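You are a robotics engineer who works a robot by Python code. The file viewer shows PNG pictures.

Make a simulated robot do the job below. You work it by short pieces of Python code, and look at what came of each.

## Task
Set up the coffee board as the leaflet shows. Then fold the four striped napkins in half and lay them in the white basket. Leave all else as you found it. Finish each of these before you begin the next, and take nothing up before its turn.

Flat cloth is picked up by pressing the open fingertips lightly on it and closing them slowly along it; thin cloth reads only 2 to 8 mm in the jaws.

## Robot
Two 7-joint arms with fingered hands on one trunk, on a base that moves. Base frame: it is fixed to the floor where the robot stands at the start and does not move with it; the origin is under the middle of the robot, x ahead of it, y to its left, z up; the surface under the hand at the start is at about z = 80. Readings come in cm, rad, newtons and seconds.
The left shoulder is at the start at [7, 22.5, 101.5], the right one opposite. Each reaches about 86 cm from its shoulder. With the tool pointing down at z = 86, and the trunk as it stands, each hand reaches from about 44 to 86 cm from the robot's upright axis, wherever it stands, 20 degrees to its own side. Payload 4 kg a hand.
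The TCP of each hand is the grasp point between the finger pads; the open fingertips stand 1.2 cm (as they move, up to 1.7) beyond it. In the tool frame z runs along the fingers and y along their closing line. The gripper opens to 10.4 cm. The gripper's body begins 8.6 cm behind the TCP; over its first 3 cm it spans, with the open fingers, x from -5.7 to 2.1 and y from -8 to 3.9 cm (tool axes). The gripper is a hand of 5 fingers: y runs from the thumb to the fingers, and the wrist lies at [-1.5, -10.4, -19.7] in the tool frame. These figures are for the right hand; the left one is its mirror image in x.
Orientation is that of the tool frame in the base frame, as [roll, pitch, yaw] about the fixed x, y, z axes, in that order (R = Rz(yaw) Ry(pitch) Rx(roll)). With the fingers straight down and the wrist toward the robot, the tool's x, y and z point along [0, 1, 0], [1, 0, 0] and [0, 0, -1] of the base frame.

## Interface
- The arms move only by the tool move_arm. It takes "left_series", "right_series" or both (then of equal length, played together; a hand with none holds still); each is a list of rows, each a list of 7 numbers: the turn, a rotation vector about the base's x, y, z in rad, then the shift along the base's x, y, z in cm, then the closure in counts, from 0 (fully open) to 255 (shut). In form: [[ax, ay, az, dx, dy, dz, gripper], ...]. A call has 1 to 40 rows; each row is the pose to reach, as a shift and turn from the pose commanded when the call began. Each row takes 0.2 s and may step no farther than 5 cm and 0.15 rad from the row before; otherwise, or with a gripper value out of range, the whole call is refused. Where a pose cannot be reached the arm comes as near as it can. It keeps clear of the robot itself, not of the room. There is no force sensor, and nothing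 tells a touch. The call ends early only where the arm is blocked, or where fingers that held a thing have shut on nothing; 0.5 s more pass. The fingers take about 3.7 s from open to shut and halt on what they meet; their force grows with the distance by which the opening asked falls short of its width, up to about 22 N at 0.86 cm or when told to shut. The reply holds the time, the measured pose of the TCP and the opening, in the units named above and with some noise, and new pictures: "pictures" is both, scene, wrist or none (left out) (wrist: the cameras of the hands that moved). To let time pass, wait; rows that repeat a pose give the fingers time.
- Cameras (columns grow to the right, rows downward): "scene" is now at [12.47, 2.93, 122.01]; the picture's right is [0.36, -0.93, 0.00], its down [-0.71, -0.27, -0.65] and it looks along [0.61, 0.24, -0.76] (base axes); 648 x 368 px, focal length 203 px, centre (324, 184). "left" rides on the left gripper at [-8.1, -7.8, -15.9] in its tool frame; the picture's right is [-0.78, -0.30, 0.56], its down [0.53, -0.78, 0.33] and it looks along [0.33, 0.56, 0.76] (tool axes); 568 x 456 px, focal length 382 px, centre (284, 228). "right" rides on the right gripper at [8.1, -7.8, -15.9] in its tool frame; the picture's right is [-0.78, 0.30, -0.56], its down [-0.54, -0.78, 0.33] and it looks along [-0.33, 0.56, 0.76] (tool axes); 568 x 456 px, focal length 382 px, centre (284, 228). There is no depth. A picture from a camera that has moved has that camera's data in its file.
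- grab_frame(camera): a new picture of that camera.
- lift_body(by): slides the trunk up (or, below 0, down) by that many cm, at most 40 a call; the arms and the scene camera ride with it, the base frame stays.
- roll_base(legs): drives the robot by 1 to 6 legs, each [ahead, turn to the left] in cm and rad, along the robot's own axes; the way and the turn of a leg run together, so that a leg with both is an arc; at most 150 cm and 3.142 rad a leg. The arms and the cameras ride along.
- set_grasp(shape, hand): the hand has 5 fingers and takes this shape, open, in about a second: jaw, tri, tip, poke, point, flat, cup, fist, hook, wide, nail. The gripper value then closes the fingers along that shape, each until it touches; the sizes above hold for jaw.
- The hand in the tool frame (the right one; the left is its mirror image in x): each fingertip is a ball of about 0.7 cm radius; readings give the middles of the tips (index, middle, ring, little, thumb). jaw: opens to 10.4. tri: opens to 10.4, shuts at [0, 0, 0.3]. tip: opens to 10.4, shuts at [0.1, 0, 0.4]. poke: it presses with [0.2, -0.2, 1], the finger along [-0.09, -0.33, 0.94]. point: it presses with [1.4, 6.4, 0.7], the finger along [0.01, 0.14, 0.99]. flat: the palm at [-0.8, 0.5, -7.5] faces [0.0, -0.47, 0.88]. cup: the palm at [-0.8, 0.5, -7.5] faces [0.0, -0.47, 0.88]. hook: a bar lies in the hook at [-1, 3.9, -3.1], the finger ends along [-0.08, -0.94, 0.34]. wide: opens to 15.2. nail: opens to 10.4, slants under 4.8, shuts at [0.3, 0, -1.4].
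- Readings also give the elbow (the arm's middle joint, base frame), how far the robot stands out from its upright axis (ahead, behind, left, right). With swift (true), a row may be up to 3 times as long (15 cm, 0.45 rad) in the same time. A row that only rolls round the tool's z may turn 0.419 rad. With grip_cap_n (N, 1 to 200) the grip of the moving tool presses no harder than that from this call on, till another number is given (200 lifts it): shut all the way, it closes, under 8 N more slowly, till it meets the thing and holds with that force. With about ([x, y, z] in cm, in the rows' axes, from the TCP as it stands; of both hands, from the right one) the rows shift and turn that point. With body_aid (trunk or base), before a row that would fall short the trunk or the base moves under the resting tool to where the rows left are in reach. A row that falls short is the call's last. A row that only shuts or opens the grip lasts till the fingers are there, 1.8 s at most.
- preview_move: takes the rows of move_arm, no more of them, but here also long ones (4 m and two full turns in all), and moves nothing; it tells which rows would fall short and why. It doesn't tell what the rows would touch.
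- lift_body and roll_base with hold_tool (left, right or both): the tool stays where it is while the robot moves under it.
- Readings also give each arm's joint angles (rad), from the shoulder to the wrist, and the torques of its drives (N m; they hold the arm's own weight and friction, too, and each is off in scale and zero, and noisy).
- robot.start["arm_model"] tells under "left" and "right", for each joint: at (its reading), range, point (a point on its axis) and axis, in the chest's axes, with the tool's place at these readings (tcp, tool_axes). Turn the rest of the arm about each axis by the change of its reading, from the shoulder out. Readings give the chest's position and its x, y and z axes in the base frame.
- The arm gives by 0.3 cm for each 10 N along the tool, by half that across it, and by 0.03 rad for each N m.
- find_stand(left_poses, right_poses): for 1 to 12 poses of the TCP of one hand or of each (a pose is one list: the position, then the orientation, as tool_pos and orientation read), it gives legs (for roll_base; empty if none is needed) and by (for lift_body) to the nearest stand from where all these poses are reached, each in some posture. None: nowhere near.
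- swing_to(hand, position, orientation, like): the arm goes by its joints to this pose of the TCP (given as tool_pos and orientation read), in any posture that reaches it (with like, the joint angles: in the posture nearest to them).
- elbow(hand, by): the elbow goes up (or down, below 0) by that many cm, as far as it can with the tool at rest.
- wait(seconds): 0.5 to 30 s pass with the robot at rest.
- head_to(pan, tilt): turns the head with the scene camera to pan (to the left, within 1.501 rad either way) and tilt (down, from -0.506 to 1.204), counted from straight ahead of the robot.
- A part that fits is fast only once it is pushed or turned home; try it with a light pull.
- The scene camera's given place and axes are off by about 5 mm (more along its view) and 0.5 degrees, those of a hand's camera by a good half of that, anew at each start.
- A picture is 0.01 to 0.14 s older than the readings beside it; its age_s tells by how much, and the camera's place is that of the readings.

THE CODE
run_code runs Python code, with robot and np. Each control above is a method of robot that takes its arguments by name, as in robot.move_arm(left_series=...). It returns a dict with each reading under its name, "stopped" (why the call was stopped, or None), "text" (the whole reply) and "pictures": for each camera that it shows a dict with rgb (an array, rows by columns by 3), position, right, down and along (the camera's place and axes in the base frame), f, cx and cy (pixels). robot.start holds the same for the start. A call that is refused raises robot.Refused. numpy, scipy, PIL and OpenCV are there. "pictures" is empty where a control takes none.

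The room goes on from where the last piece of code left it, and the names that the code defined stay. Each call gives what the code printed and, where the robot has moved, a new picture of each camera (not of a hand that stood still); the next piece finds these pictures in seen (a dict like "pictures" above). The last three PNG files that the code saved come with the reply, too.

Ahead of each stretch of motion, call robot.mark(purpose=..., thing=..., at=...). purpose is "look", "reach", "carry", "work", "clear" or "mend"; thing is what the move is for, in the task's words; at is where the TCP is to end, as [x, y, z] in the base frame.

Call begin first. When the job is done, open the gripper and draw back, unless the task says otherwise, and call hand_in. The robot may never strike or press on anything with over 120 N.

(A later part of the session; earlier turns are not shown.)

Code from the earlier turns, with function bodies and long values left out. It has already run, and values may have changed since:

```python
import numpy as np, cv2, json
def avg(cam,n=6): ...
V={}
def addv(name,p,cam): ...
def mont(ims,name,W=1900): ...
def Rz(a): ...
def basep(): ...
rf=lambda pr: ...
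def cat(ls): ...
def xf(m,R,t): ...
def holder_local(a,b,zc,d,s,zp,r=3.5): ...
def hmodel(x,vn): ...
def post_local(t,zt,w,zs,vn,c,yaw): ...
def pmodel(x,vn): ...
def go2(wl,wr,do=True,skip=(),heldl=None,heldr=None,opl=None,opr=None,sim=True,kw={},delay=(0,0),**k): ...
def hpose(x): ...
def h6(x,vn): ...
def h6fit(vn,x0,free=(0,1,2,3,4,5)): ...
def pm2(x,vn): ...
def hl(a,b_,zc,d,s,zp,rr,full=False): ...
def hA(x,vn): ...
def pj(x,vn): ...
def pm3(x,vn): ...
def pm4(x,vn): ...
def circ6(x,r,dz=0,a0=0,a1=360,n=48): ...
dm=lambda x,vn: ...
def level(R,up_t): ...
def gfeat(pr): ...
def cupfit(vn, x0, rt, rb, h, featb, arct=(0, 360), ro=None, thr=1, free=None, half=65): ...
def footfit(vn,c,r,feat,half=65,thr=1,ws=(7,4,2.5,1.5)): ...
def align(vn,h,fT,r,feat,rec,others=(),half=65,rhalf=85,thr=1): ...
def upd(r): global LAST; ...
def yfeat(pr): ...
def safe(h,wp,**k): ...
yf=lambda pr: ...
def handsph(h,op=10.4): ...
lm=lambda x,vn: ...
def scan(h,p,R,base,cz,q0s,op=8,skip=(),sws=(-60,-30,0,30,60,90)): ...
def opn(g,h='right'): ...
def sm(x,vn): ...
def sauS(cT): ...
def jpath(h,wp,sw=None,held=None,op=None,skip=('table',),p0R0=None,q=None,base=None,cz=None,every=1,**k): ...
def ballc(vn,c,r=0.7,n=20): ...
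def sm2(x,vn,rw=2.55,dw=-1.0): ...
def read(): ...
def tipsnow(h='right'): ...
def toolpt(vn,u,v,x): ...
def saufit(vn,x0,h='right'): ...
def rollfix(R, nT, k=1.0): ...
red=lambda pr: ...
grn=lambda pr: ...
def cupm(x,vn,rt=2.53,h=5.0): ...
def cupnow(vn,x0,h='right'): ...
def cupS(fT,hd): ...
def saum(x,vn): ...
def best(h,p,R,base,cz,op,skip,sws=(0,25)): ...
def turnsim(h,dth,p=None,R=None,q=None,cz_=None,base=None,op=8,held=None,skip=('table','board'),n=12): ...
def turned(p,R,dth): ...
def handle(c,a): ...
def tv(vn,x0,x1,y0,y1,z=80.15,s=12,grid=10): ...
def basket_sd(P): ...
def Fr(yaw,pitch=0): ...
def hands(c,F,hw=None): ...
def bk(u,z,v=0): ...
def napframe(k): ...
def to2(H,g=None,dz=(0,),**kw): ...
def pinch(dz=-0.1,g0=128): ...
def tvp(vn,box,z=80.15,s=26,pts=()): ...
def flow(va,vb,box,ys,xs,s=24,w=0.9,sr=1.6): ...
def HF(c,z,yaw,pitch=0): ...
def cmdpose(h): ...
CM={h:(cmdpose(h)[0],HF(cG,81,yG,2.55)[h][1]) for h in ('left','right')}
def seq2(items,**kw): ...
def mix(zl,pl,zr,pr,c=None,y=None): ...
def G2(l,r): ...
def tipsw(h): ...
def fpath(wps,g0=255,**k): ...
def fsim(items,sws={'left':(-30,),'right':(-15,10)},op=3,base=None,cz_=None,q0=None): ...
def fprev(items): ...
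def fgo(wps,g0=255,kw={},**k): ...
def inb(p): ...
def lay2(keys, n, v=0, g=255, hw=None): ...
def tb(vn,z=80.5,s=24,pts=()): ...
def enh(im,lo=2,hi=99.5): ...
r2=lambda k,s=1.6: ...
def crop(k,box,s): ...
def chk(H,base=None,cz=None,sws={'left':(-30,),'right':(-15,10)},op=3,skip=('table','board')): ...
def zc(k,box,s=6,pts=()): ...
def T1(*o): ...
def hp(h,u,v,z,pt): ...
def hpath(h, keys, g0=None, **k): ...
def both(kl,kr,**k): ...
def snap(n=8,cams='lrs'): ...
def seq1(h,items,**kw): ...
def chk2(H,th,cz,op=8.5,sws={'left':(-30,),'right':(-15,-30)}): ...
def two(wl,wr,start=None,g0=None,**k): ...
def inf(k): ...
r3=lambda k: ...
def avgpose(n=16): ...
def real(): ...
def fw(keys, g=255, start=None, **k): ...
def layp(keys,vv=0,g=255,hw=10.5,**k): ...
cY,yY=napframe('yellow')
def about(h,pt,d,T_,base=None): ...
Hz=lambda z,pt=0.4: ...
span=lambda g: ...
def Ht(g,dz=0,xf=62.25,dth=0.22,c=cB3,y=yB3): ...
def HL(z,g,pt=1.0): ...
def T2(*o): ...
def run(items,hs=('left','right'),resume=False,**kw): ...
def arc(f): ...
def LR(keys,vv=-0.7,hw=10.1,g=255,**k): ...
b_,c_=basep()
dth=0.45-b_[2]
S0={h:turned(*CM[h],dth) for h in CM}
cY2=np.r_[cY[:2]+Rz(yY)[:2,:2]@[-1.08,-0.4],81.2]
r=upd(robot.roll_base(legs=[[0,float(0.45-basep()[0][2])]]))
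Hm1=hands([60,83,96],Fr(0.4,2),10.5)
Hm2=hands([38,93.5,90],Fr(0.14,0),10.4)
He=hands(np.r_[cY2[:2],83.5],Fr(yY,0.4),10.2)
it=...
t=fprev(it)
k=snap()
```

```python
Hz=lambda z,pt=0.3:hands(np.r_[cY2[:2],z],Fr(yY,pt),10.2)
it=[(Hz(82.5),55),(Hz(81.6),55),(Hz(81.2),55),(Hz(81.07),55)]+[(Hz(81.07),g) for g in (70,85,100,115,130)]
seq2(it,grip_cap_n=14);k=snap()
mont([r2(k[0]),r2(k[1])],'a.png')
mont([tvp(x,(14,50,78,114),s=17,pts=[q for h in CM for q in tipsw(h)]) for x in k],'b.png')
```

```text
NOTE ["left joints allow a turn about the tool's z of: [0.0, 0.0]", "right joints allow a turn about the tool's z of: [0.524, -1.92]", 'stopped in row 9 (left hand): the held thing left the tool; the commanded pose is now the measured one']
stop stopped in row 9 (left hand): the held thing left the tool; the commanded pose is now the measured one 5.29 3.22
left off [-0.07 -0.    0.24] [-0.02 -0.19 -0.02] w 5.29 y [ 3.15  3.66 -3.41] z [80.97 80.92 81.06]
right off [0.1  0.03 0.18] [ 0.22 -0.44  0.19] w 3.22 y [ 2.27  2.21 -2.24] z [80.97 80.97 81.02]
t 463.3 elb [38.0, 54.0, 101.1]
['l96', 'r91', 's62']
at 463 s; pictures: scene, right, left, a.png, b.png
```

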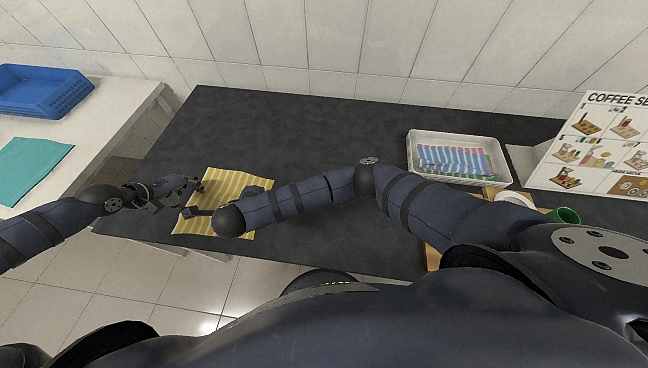

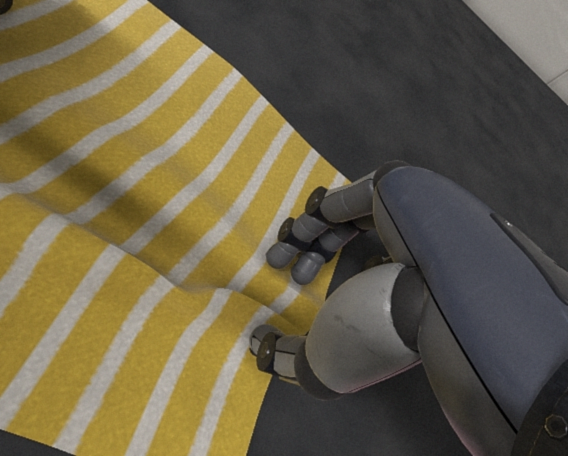

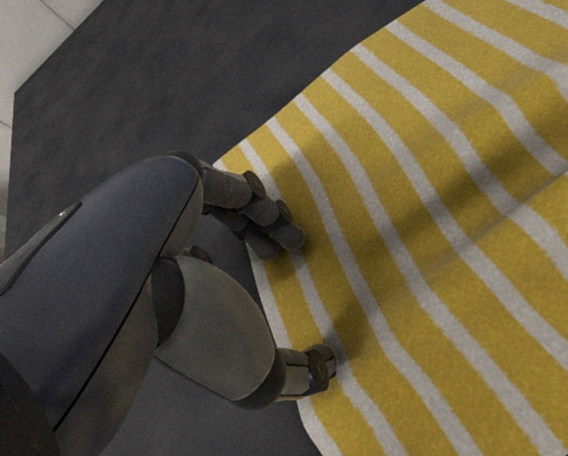

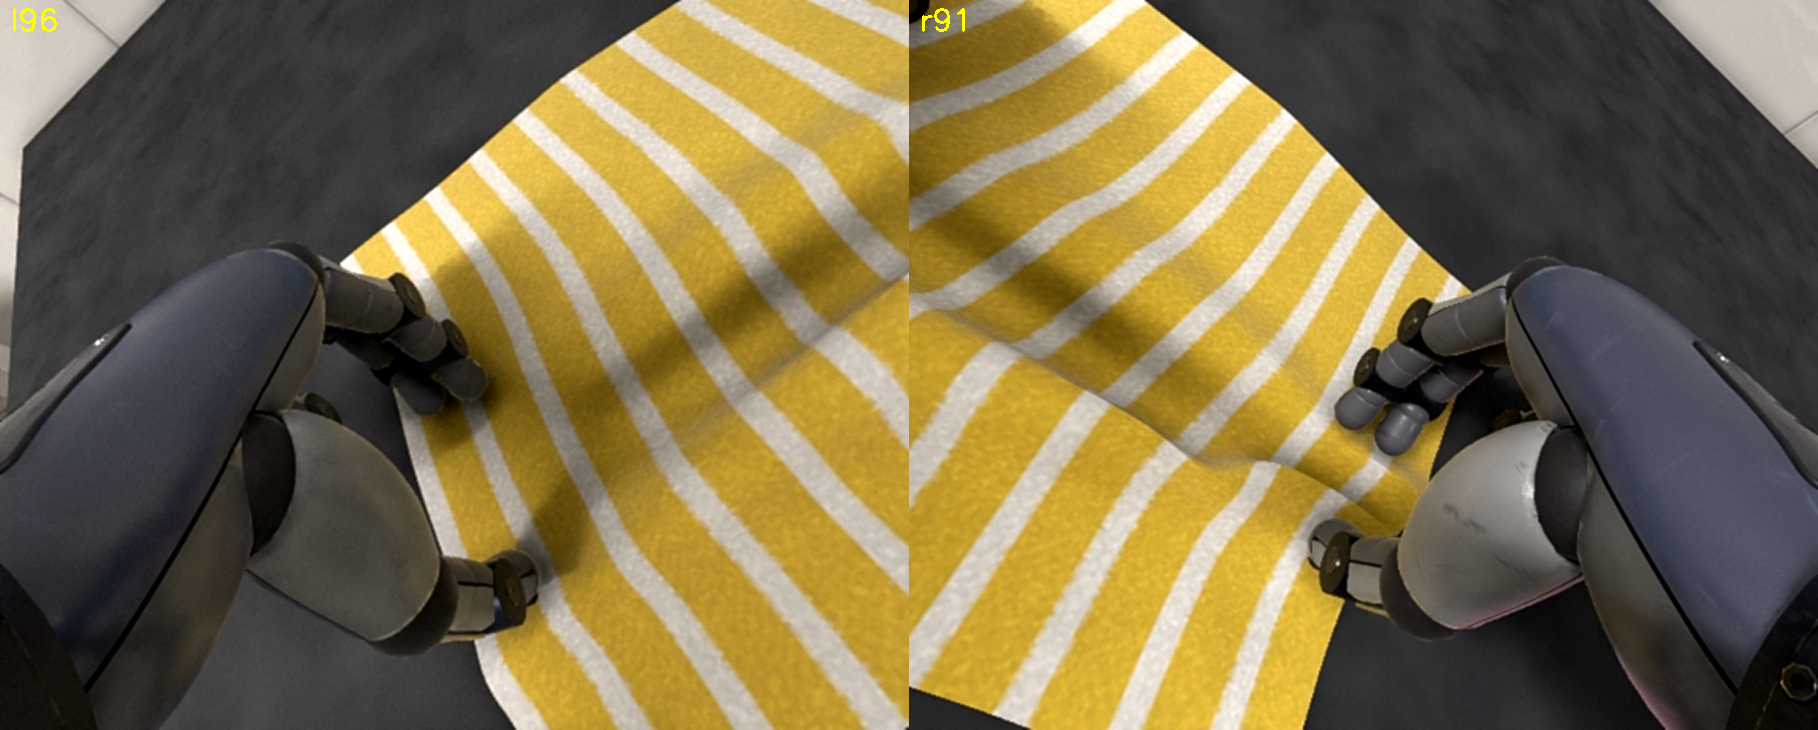

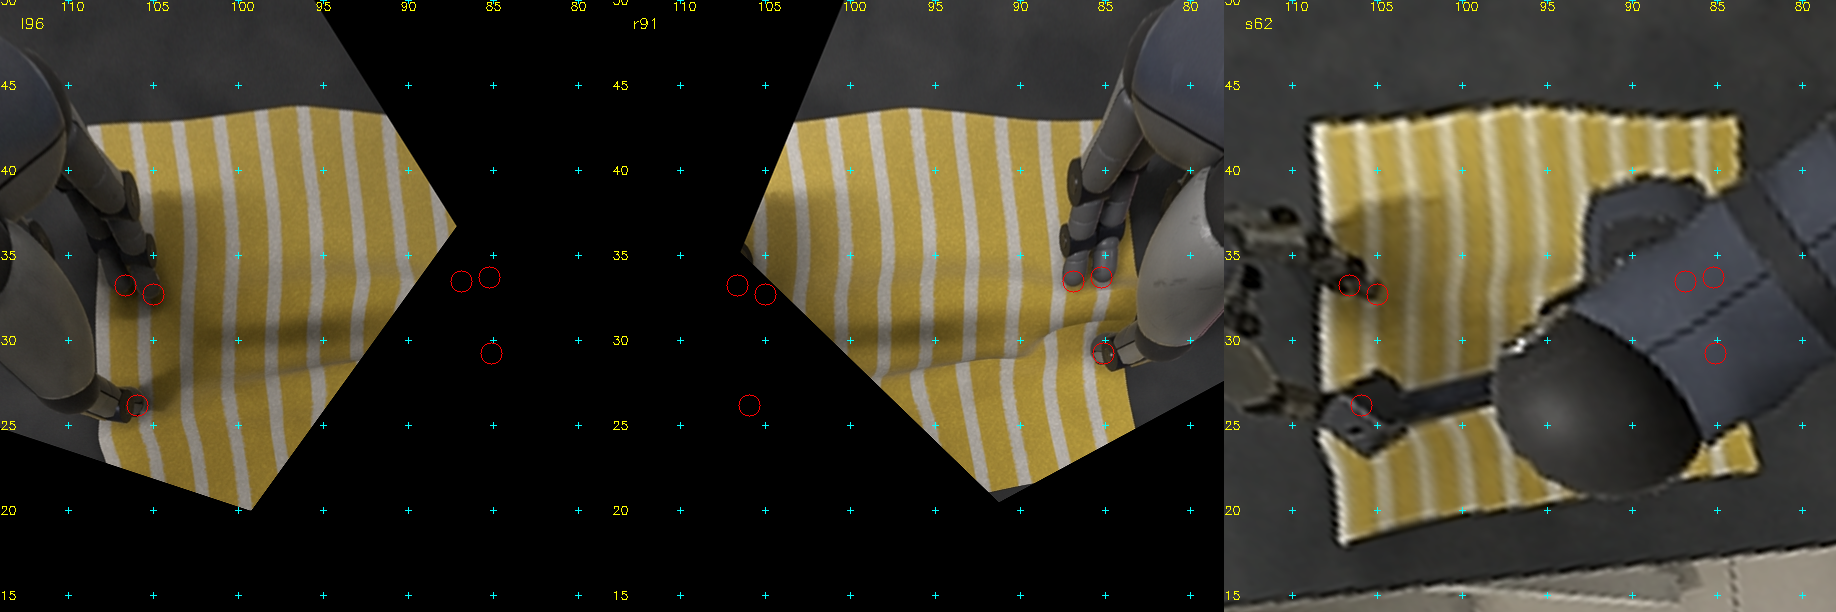

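```python
ex=Rz(yY)@[1,0,0];base0=hands(np.r_[cY2[:2],0],Fr(yY,0),10.2)
TH={h:float((tipsw(h)[2]-base0[h][0])@ex) for h in CM};print(TH)
def Hy(h,xt,g,pt,dz=0):
    s=max(span(g),1.6);return (base0[h][0]+ex*(xt+s/2)+[0,0,81.07+dz+s/2*np.sin(np.radians(pt-0.3))],hands([0,0,0],Fr(yY,pt))[h][1])
G1={'left':86,'right':135};Gn={'left':130,'right':160}
it=[({h:Hy(h,TH[h],Gn[h]+(G1[h]-Gn[h])*f,pt) for h in CM},{h:int(Gn[h]+(G1[h]-Gn[h])*f) for h in CM}) for f,pt in [(0,3),(0.15,6),(0.5,6),(0.85,6),(1,5),(1,3),(1,1.2)]]
XF={h:TH[h]+span(G1[h]) for h in CM}
def Hc(h,g): return Hy(h,XF[h]-max(span(g),1.6),g,min(np.degrees(np.arcsin(0.15/max(span(g),1.6))),3))
for f in np.linspace(0,1,19)[1:]:
    gs={h:G1[h]+(185-G1[h])*f for h in CM};it.append(({h:Hc(h,gs[h]) for h in CM},{h:int(round(gs[h])) for h in CM}))
t=fprev(it);print(len(it),t);assert 'every row is in reach' in t
seq2(it);k=snap()
mont([r2(k[0]),r2(k[1])],'a.png')
mont([tvp(x,(14,50,78,114),s=17,pts=[q for h in CM for q in tipsw(h)]) for x in k],'b.png')
```

```text
{'left': -3.4564546695575626, 'right': -2.111074117822985}
25 every row is in reach
NOTE ["left joints allow a turn about the tool's z of: [0.0, 0.0]", "right joints allow a turn about the tool's z of: [0.349, -1.745]"]
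left off [ 0.05 -0.02  0.11] [-0.07  0.25  0.03] w 2.16 y [ 1.75  1.76 -1.34] z [81.09 80.93 81.03]
right off [ 0.   -0.03  0.16] [0.12 0.4  0.01] w 2.94 y [ 2.18  2.18 -2.25] z [81.01 80.85 80.92]
t 468.8 elb [37.4, 52.9, 99.7]
['l97', 'r92', 's63']
at 469 s; pictures: scene, right, left, a.png, b.png
```

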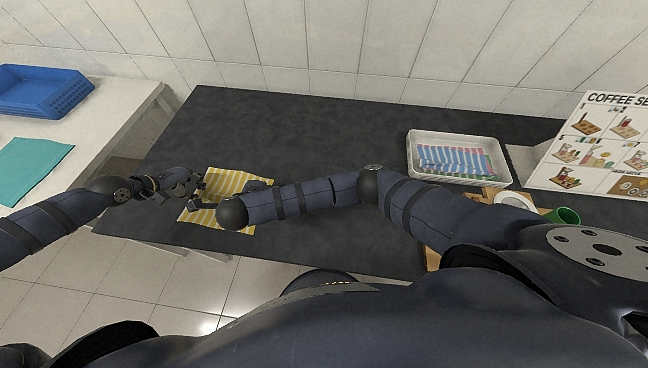

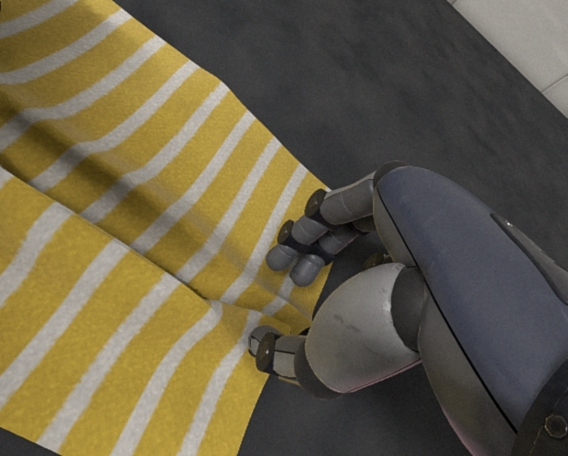

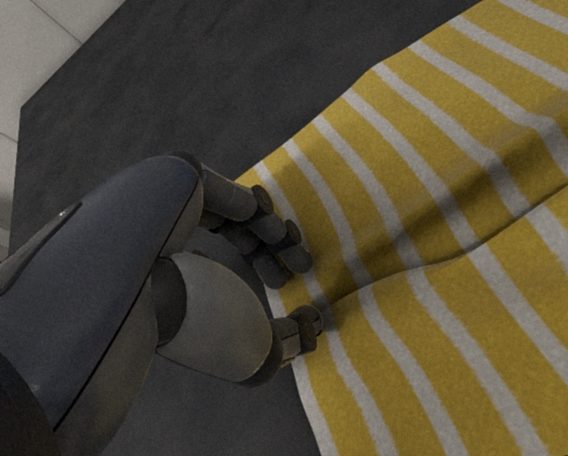

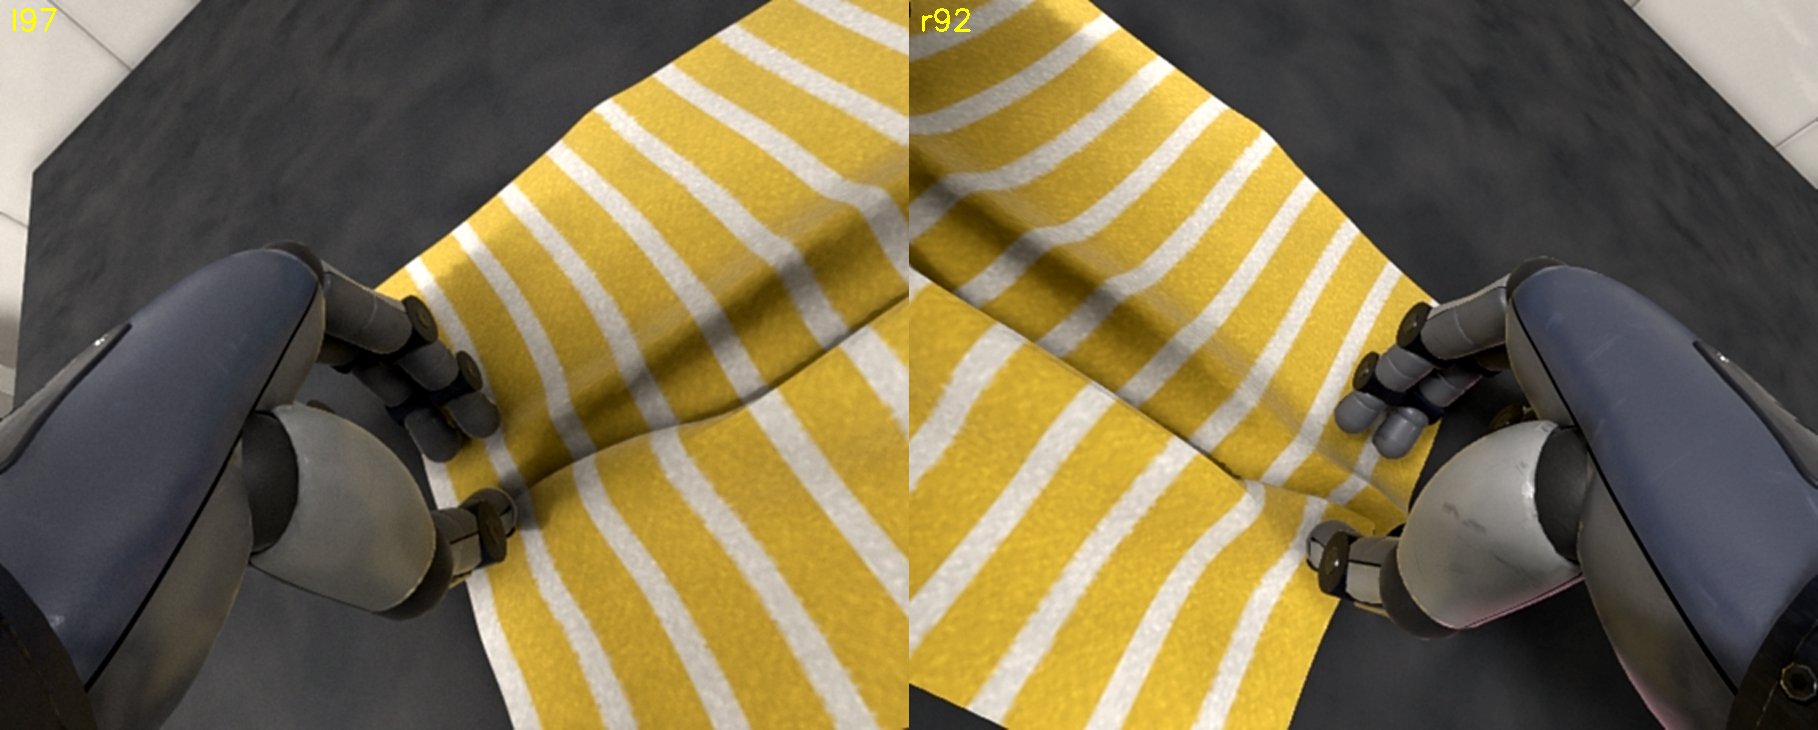

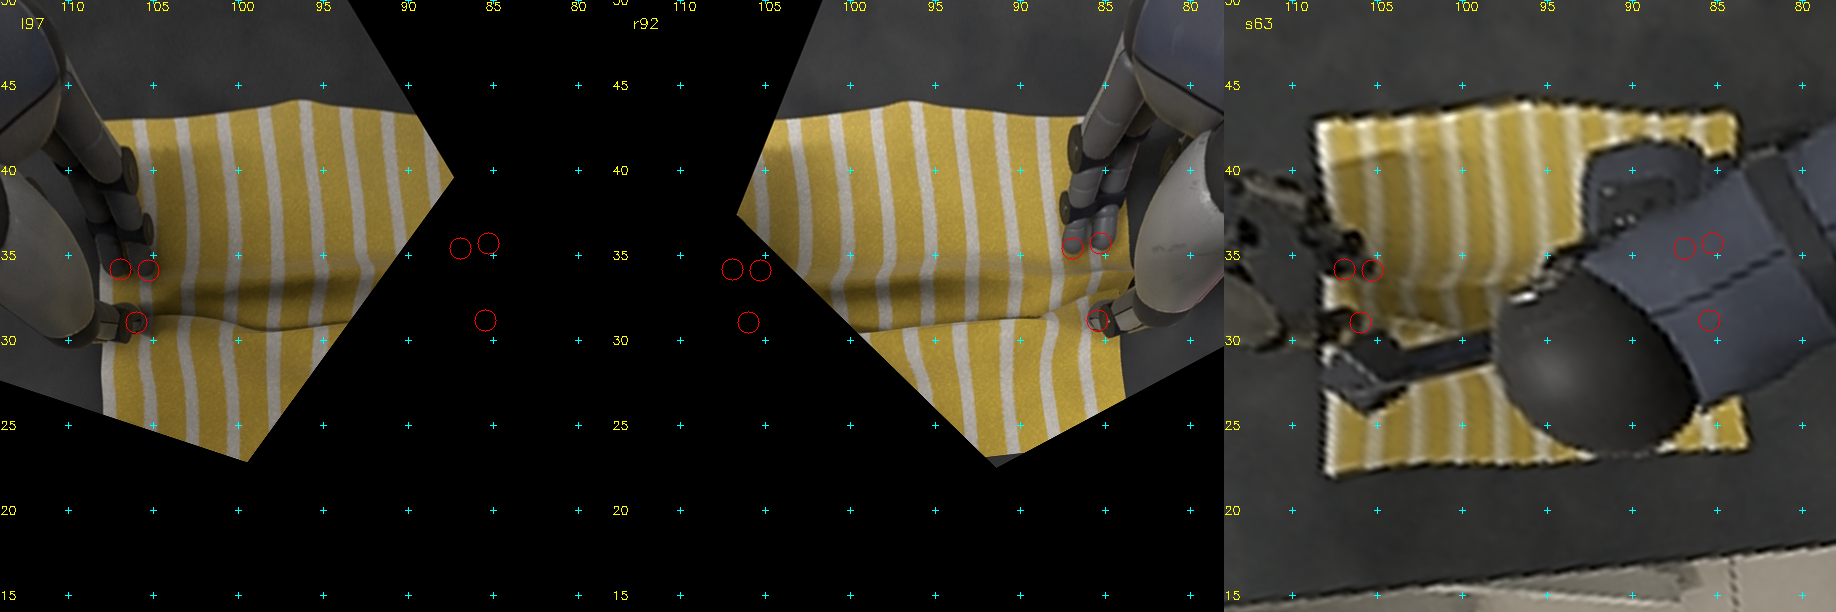

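```python
addv('l97',avg('left',24),'left');addv('r92',avg('right',24),'right')
mont([zc('l97',(250,220,440,400),5),zc('r92',(150,220,340,400),5)],'a.png')
mont([zc('s63',(165,155,285,245),12)],'b.png')
# crest heights from both hand cameras (stripes near the middle)
print(V['l97']['position'],V['r92']['position'])
```

```text
[23.88 99.63 97.56] [23.99 90.64 97.66]
at 469 s; pictures: a.png, b.png
```

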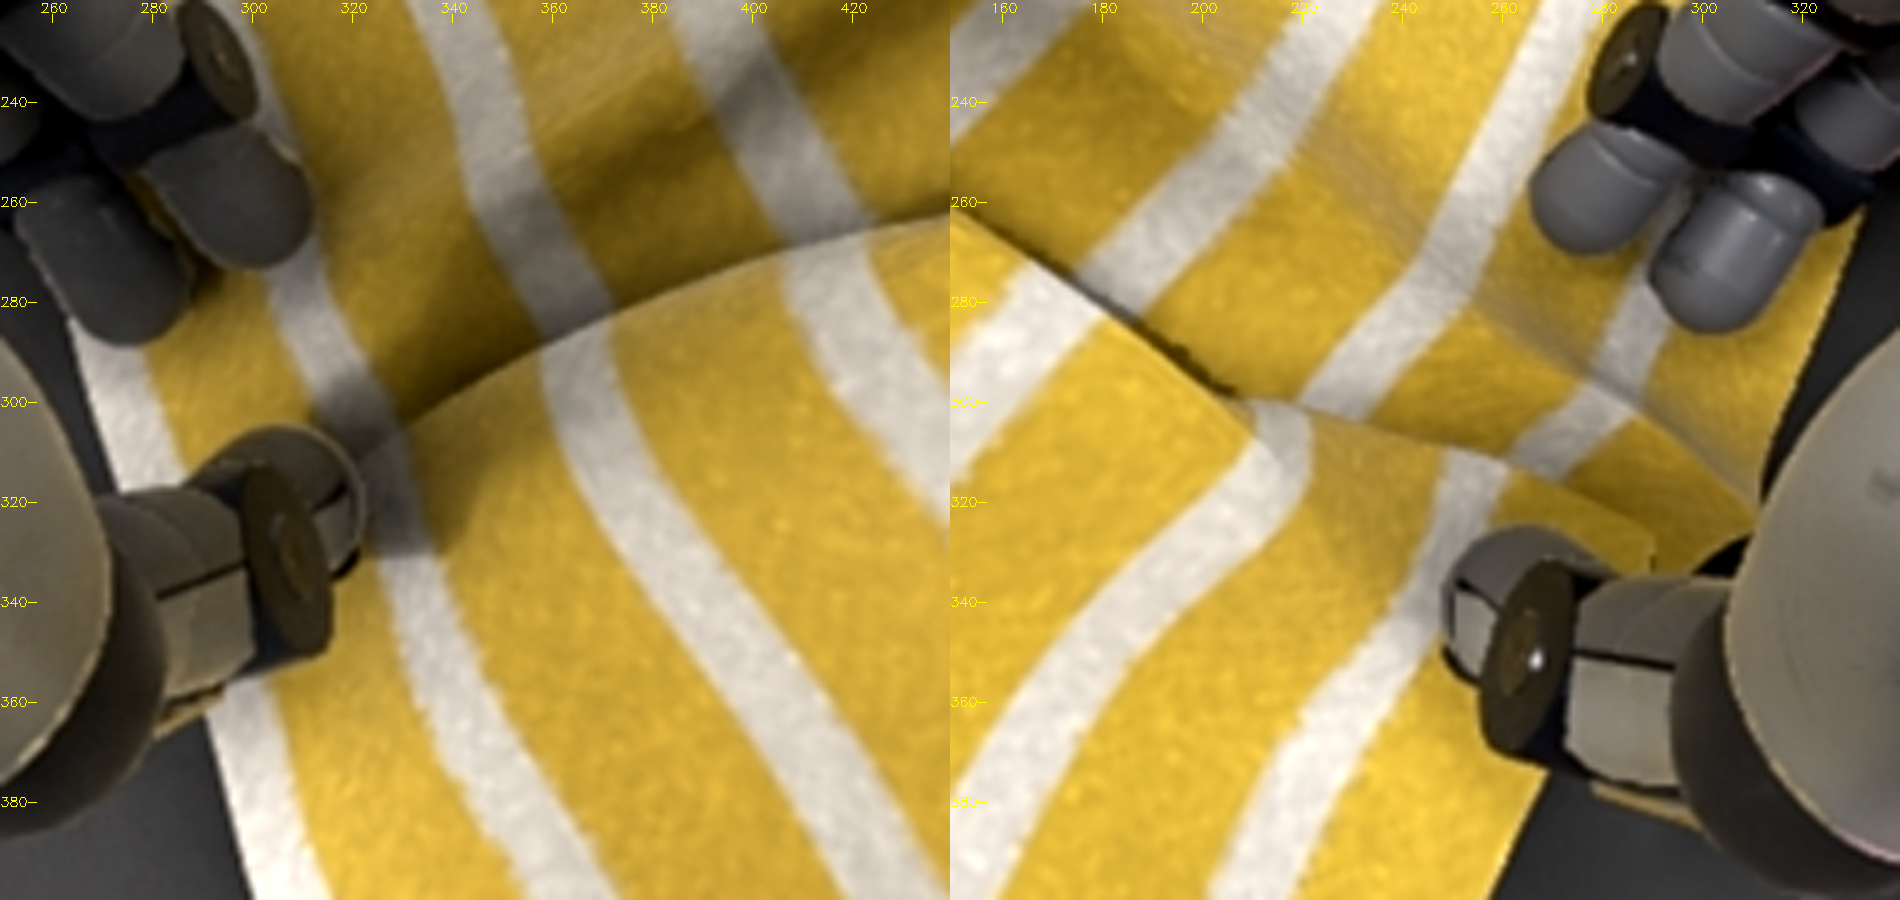

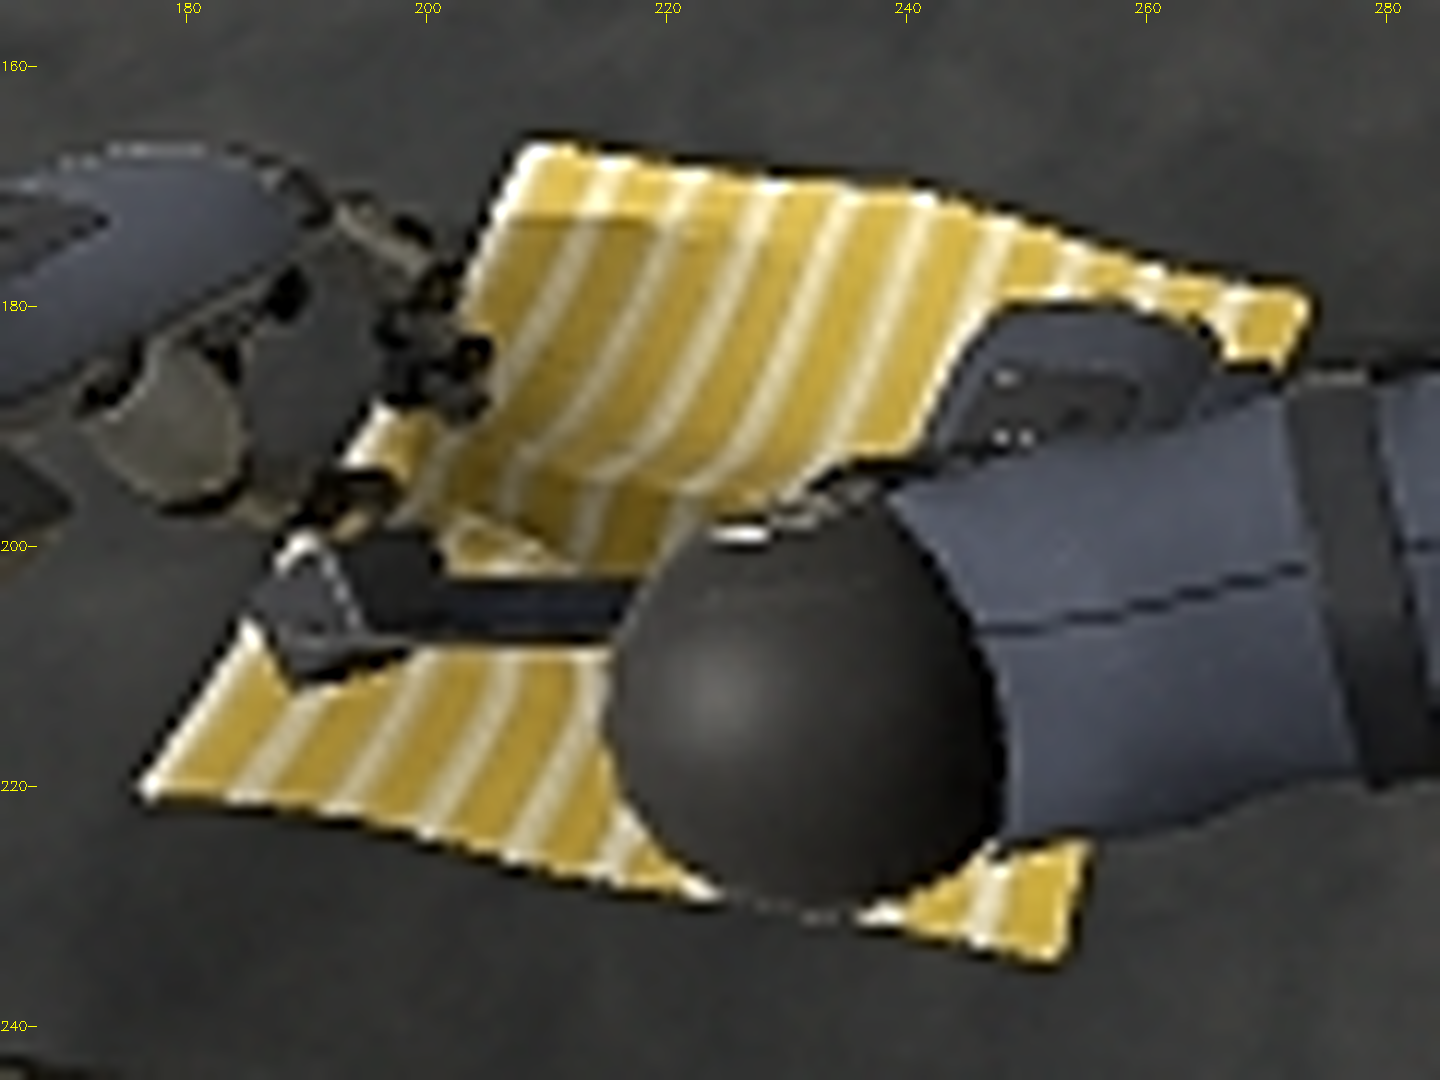

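```python
robot.mark(purpose='mend',thing='yellow napkin',at=[float(x) for x in cY2])
G3={'left':45,'right':20};it=[]
for f in np.linspace(0,1,17)[1:]:
    gs={h:190+(G3[h]-190)*f for h in CM};it.append(({h:Hc(h,gs[h]) for h in CM},{h:int(round(gs[h])) for h in CM}))
t=fprev(it);print(len(it),t);assert 'every row is in reach' in t
seq2(it);k=snap()
mont([r2(k[0]),r2(k[1])],'a.png')
mont([tvp(x,(14,50,78,114),s=17,pts=[q for h in CM for q in tipsw(h)]) for x in k],'b.png')
```

```text
16 every row is in reach
NOTE ["left joints allow a turn about the tool's z of: [0.0, 0.0]", "right joints allow a turn about the tool's z of: [0.524, -1.745]"]
left off [-0.14 -0.09  0.17] [-0.07  0.25 -0.01] w 8.46 y [ 4.44  4.57 -4.96] z [80.88 80.84 80.84]
right off [-0.02 -0.08  0.12] [ 0.09 -0.1  -0.11] w 9.78 y [ 5.4   5.79 -5.68] z [81.02 80.89 80.84]
t 472.6 elb [36.1, 53.7, 99.1]
['l98', 'r93', 's64']
at 473 s; pictures: scene, right, left, a.png, b.png
```

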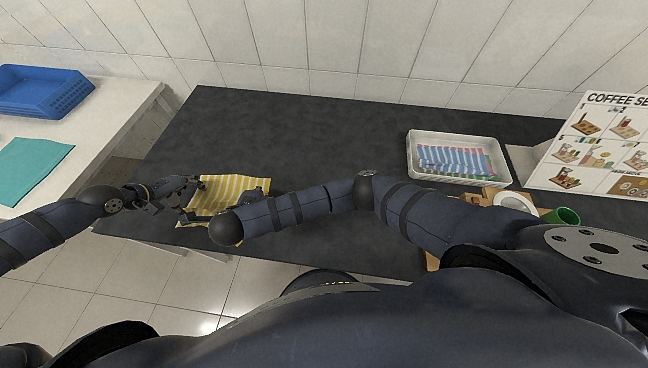

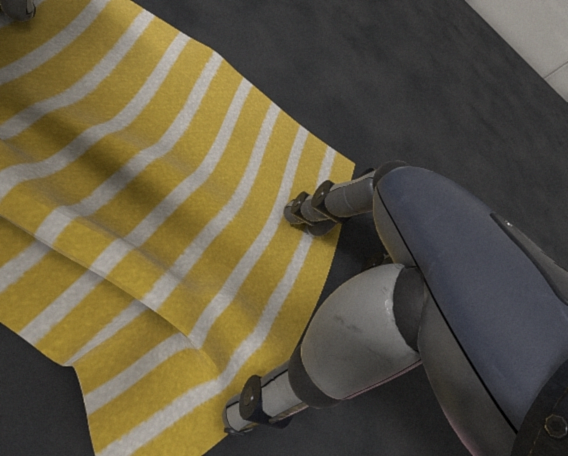

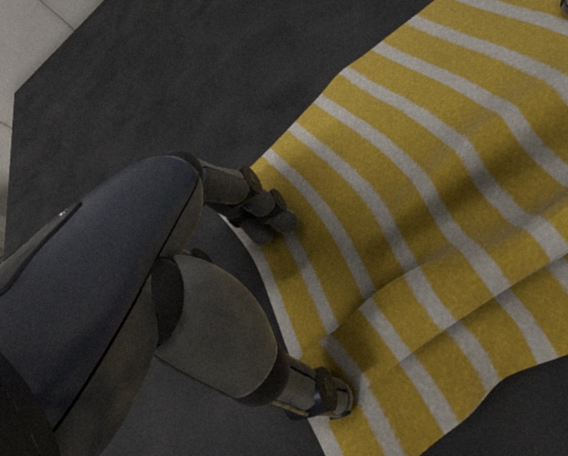

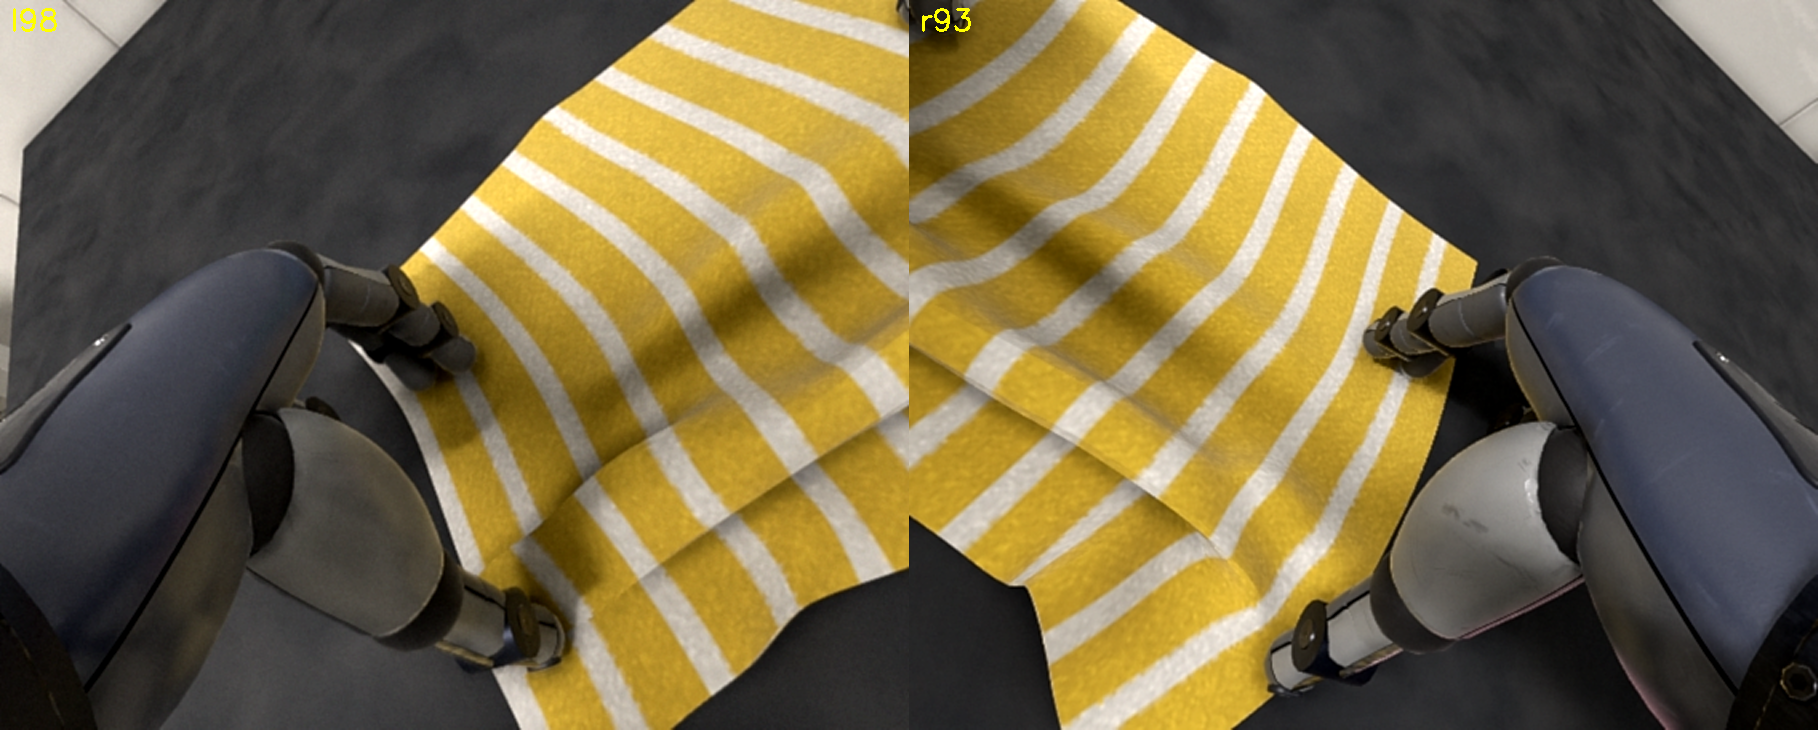

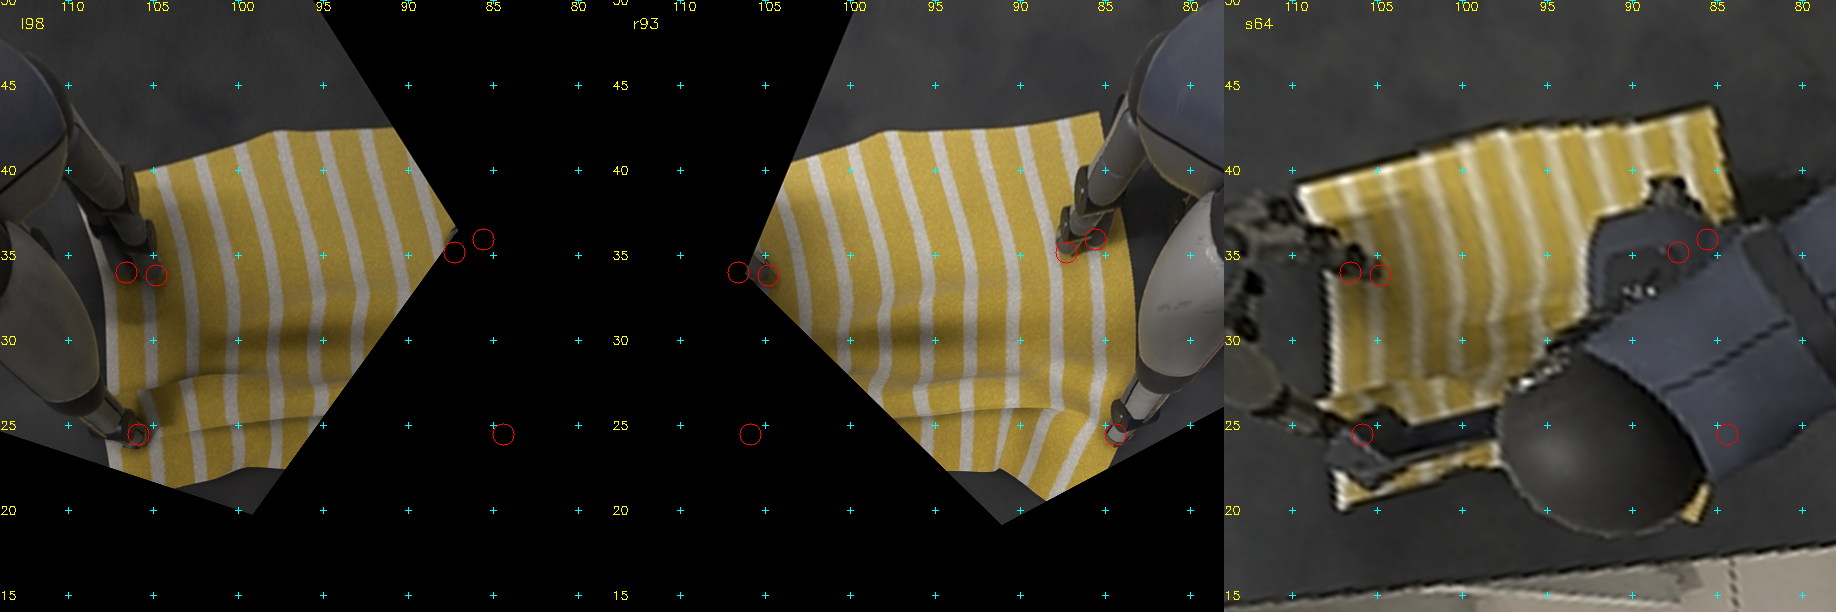

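```python
robot.mark(purpose='mend',thing='yellow napkin',at=[31.,85.3,81.2])
fx=lambda h,x:(x-base0[h][0][0])/ex[0]      # world x -> napkin-frame x of that hand
def mk(L,R_):
    n=max(len(L),len(R_));L=L+[L[-1]]*(n-len(L));R_=R_+[R_[-1]]*(n-len(R_))
    return [({'left':a[0],'right':b[0]},{'left':int(round(a[1])),'right':int(round(b[1]))}) for a,b in zip(L,R_)]
pd=lambda g,d:float(np.clip(np.degrees(np.arcsin(d/max(span(g),1.6))),-4,4))
tl0=XF['left']-span(45);tl1=fx('left',21.5)
L=[(Hy('left',tl0,45,2,0.7),45),(Hy('left',tl0-0.5,50,6,1.8),50),(Hy('left',tl1+0.8,60,10,2.2),60),(Hy('left',tl1,70,13,1.6),70),(Hy('left',tl1,70,14,0.7),70),(Hy('left',tl1,70,14,0.15),70),(Hy('left',tl1,70,14,-0.05),70)]
L+=[(Hy('left',tl1-5.2*f,70,14,-0.05),70) for f in np.linspace(0,1,13)[1:]]
tr0=XF['right']-span(20);tr1=fx('right',26.9)
R_=[(Hy('right',tr0,20,0.8,0.7),20),(Hy('right',tr0+0.8,45,0.8,1.3),45),(Hy('right',tr1-0.6,75,0.8,1.4),75),(Hy('right',tr1,100,0.8,1.2),100),(Hy('right',tr1,100,0.8,0.5),100),(Hy('right',tr1,100,0.8,0.1),100),(Hy('right',tr1,100,0.8),100)]
R_+=[(Hy('right',tr1,g,pd(g,0.1)),g) for g in np.linspace(100,178,13)[1:]]
it=mk(L,R_);t=fprev(it);print(len(it),t);assert 'every row is in reach' in t
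print(Hy('left',tl1-5.2,70,14,-0.05)[0])
seq2(it);k=snap()
mont([r2(k[0]),r2(k[1])],'a.png')
mont([tvp(x,(12,48,78,114),s=17,pts=[q for h in CM for q in tipsw(h)]) for x in k],'b.png')
```

```text
19 every row is in reach
[ 20.82 105.15  82.09]
NOTE ["left joints allow a turn about the tool's z of: [0.0, 0.0]", "right joints allow a turn about the tool's z of: [0.175, -1.92]"]
left off [ 0.05 -0.06  0.19] [-0.24  0.46 -0.09] w 7.59 y [ 4.47  4.41 -4.66] z [82.97 82.84 80.89]
right off [ 0.04 -0.02  0.13] [ 0.07  0.23 -0.17] w 2.3 y [ 1.84  1.76 -1.61] z [80.93 80.93 81.  ]
t 477.7 elb [35.5, 53.8, 98.9]
['l99', 'r94', 's65']
at 478 s; pictures: scene, right, left, a.png, b.png
```

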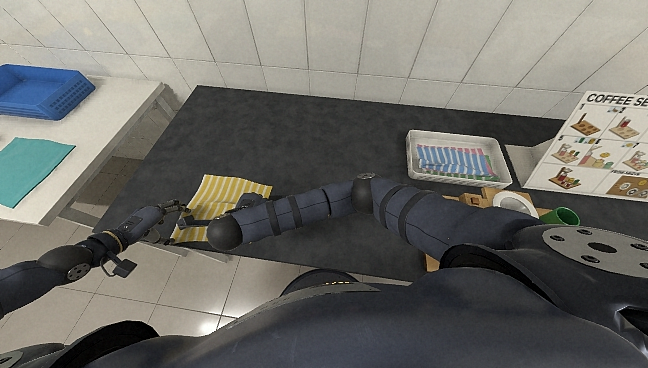

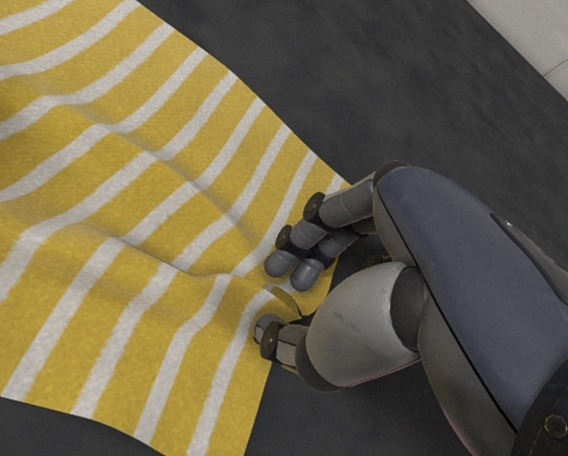

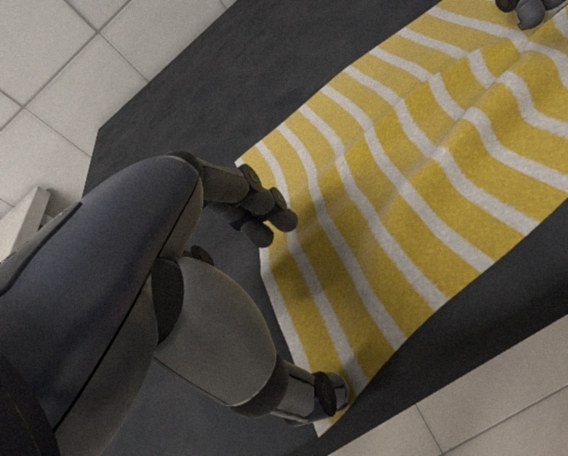

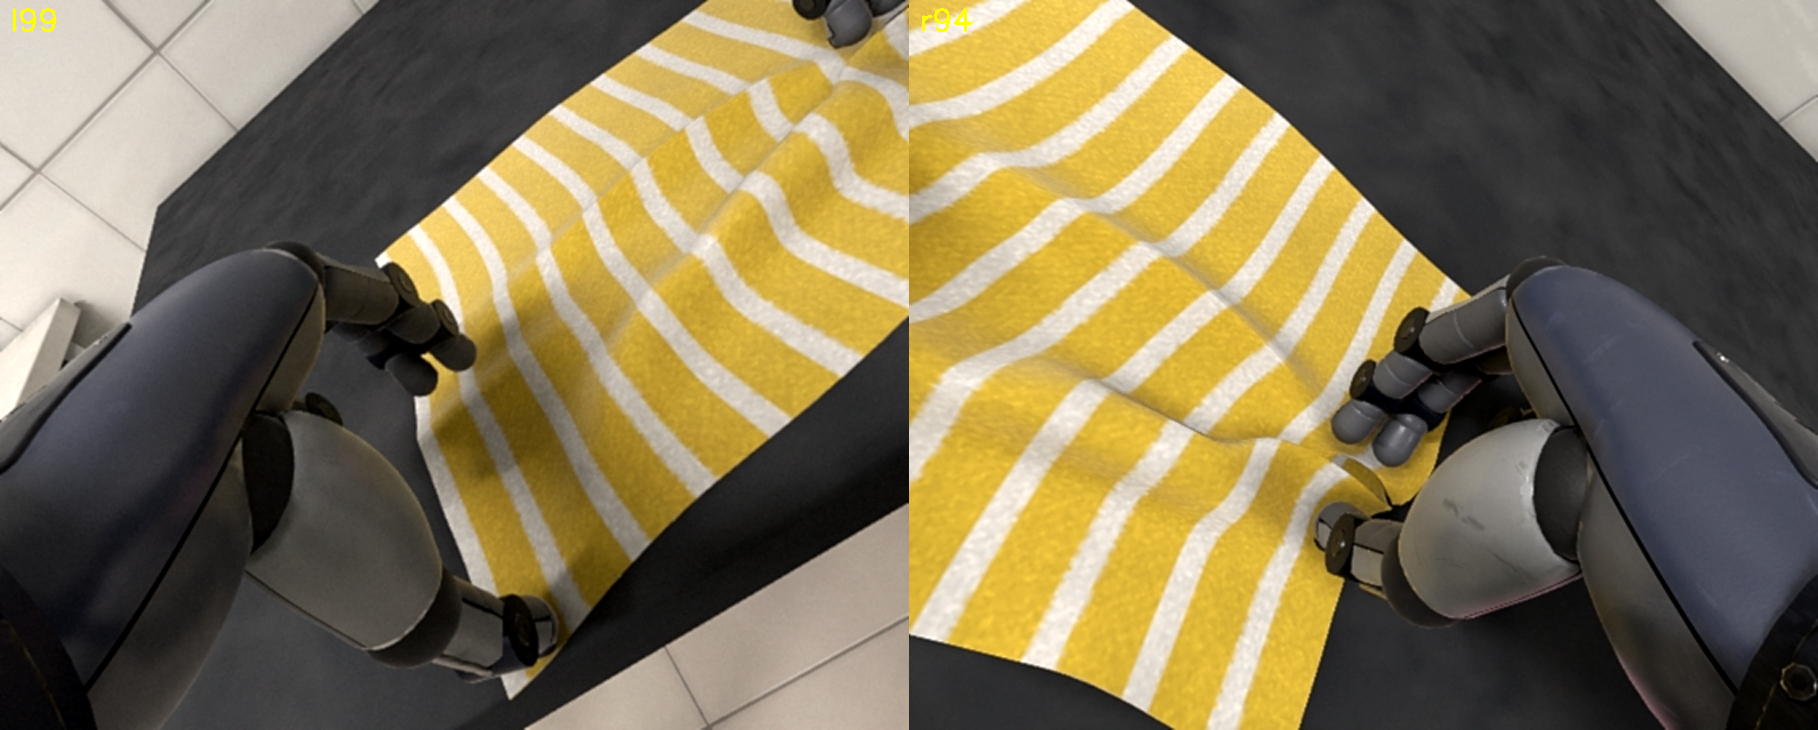

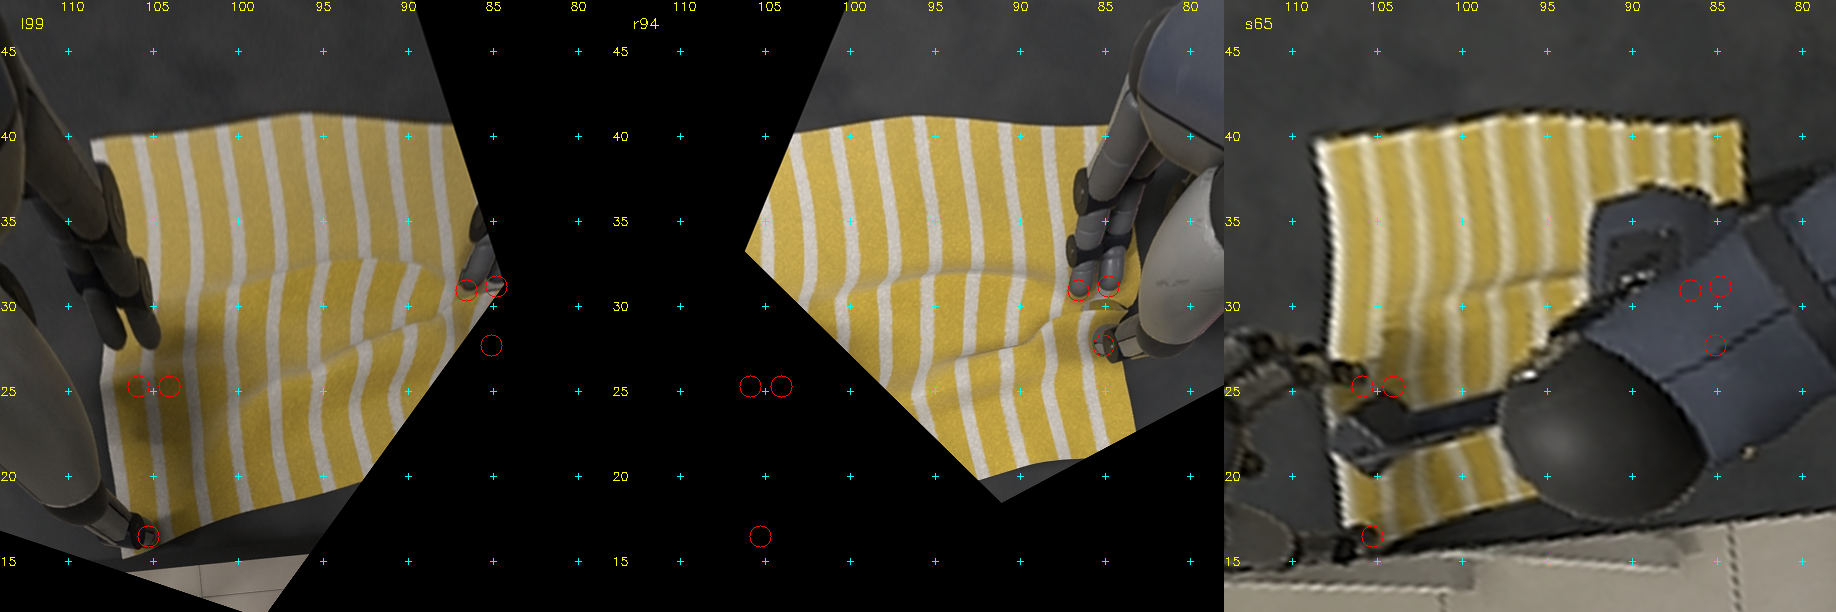

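```python
ks=snap()
from PIL import Image
a=np.hstack([r2(ks[0]),r2(ks[1])]);Image.fromarray(a).save('a.png')
Image.fromarray(np.hstack([tvp(k,(10,48,76,114),s=17,pts=list(tipsw('left'))+list(tipsw('right'))) for k in ks])).save('b.png')
Image.fromarray(r2(ks[2],2.4)).save('c.png')
print(tipsw('left'),tipsw('right'))
```

```text
['l100', 'r95', 's66']
[[ 25.27 104.03  82.97]
 [ 25.29 105.85  82.84]
 [ 16.42 105.28  80.89]] [[30.93 86.55 80.93]
 [31.17 84.81 80.93]
 [27.68 85.09 81.  ]]
at 478 s; pictures: a.png, b.png, c.png
```

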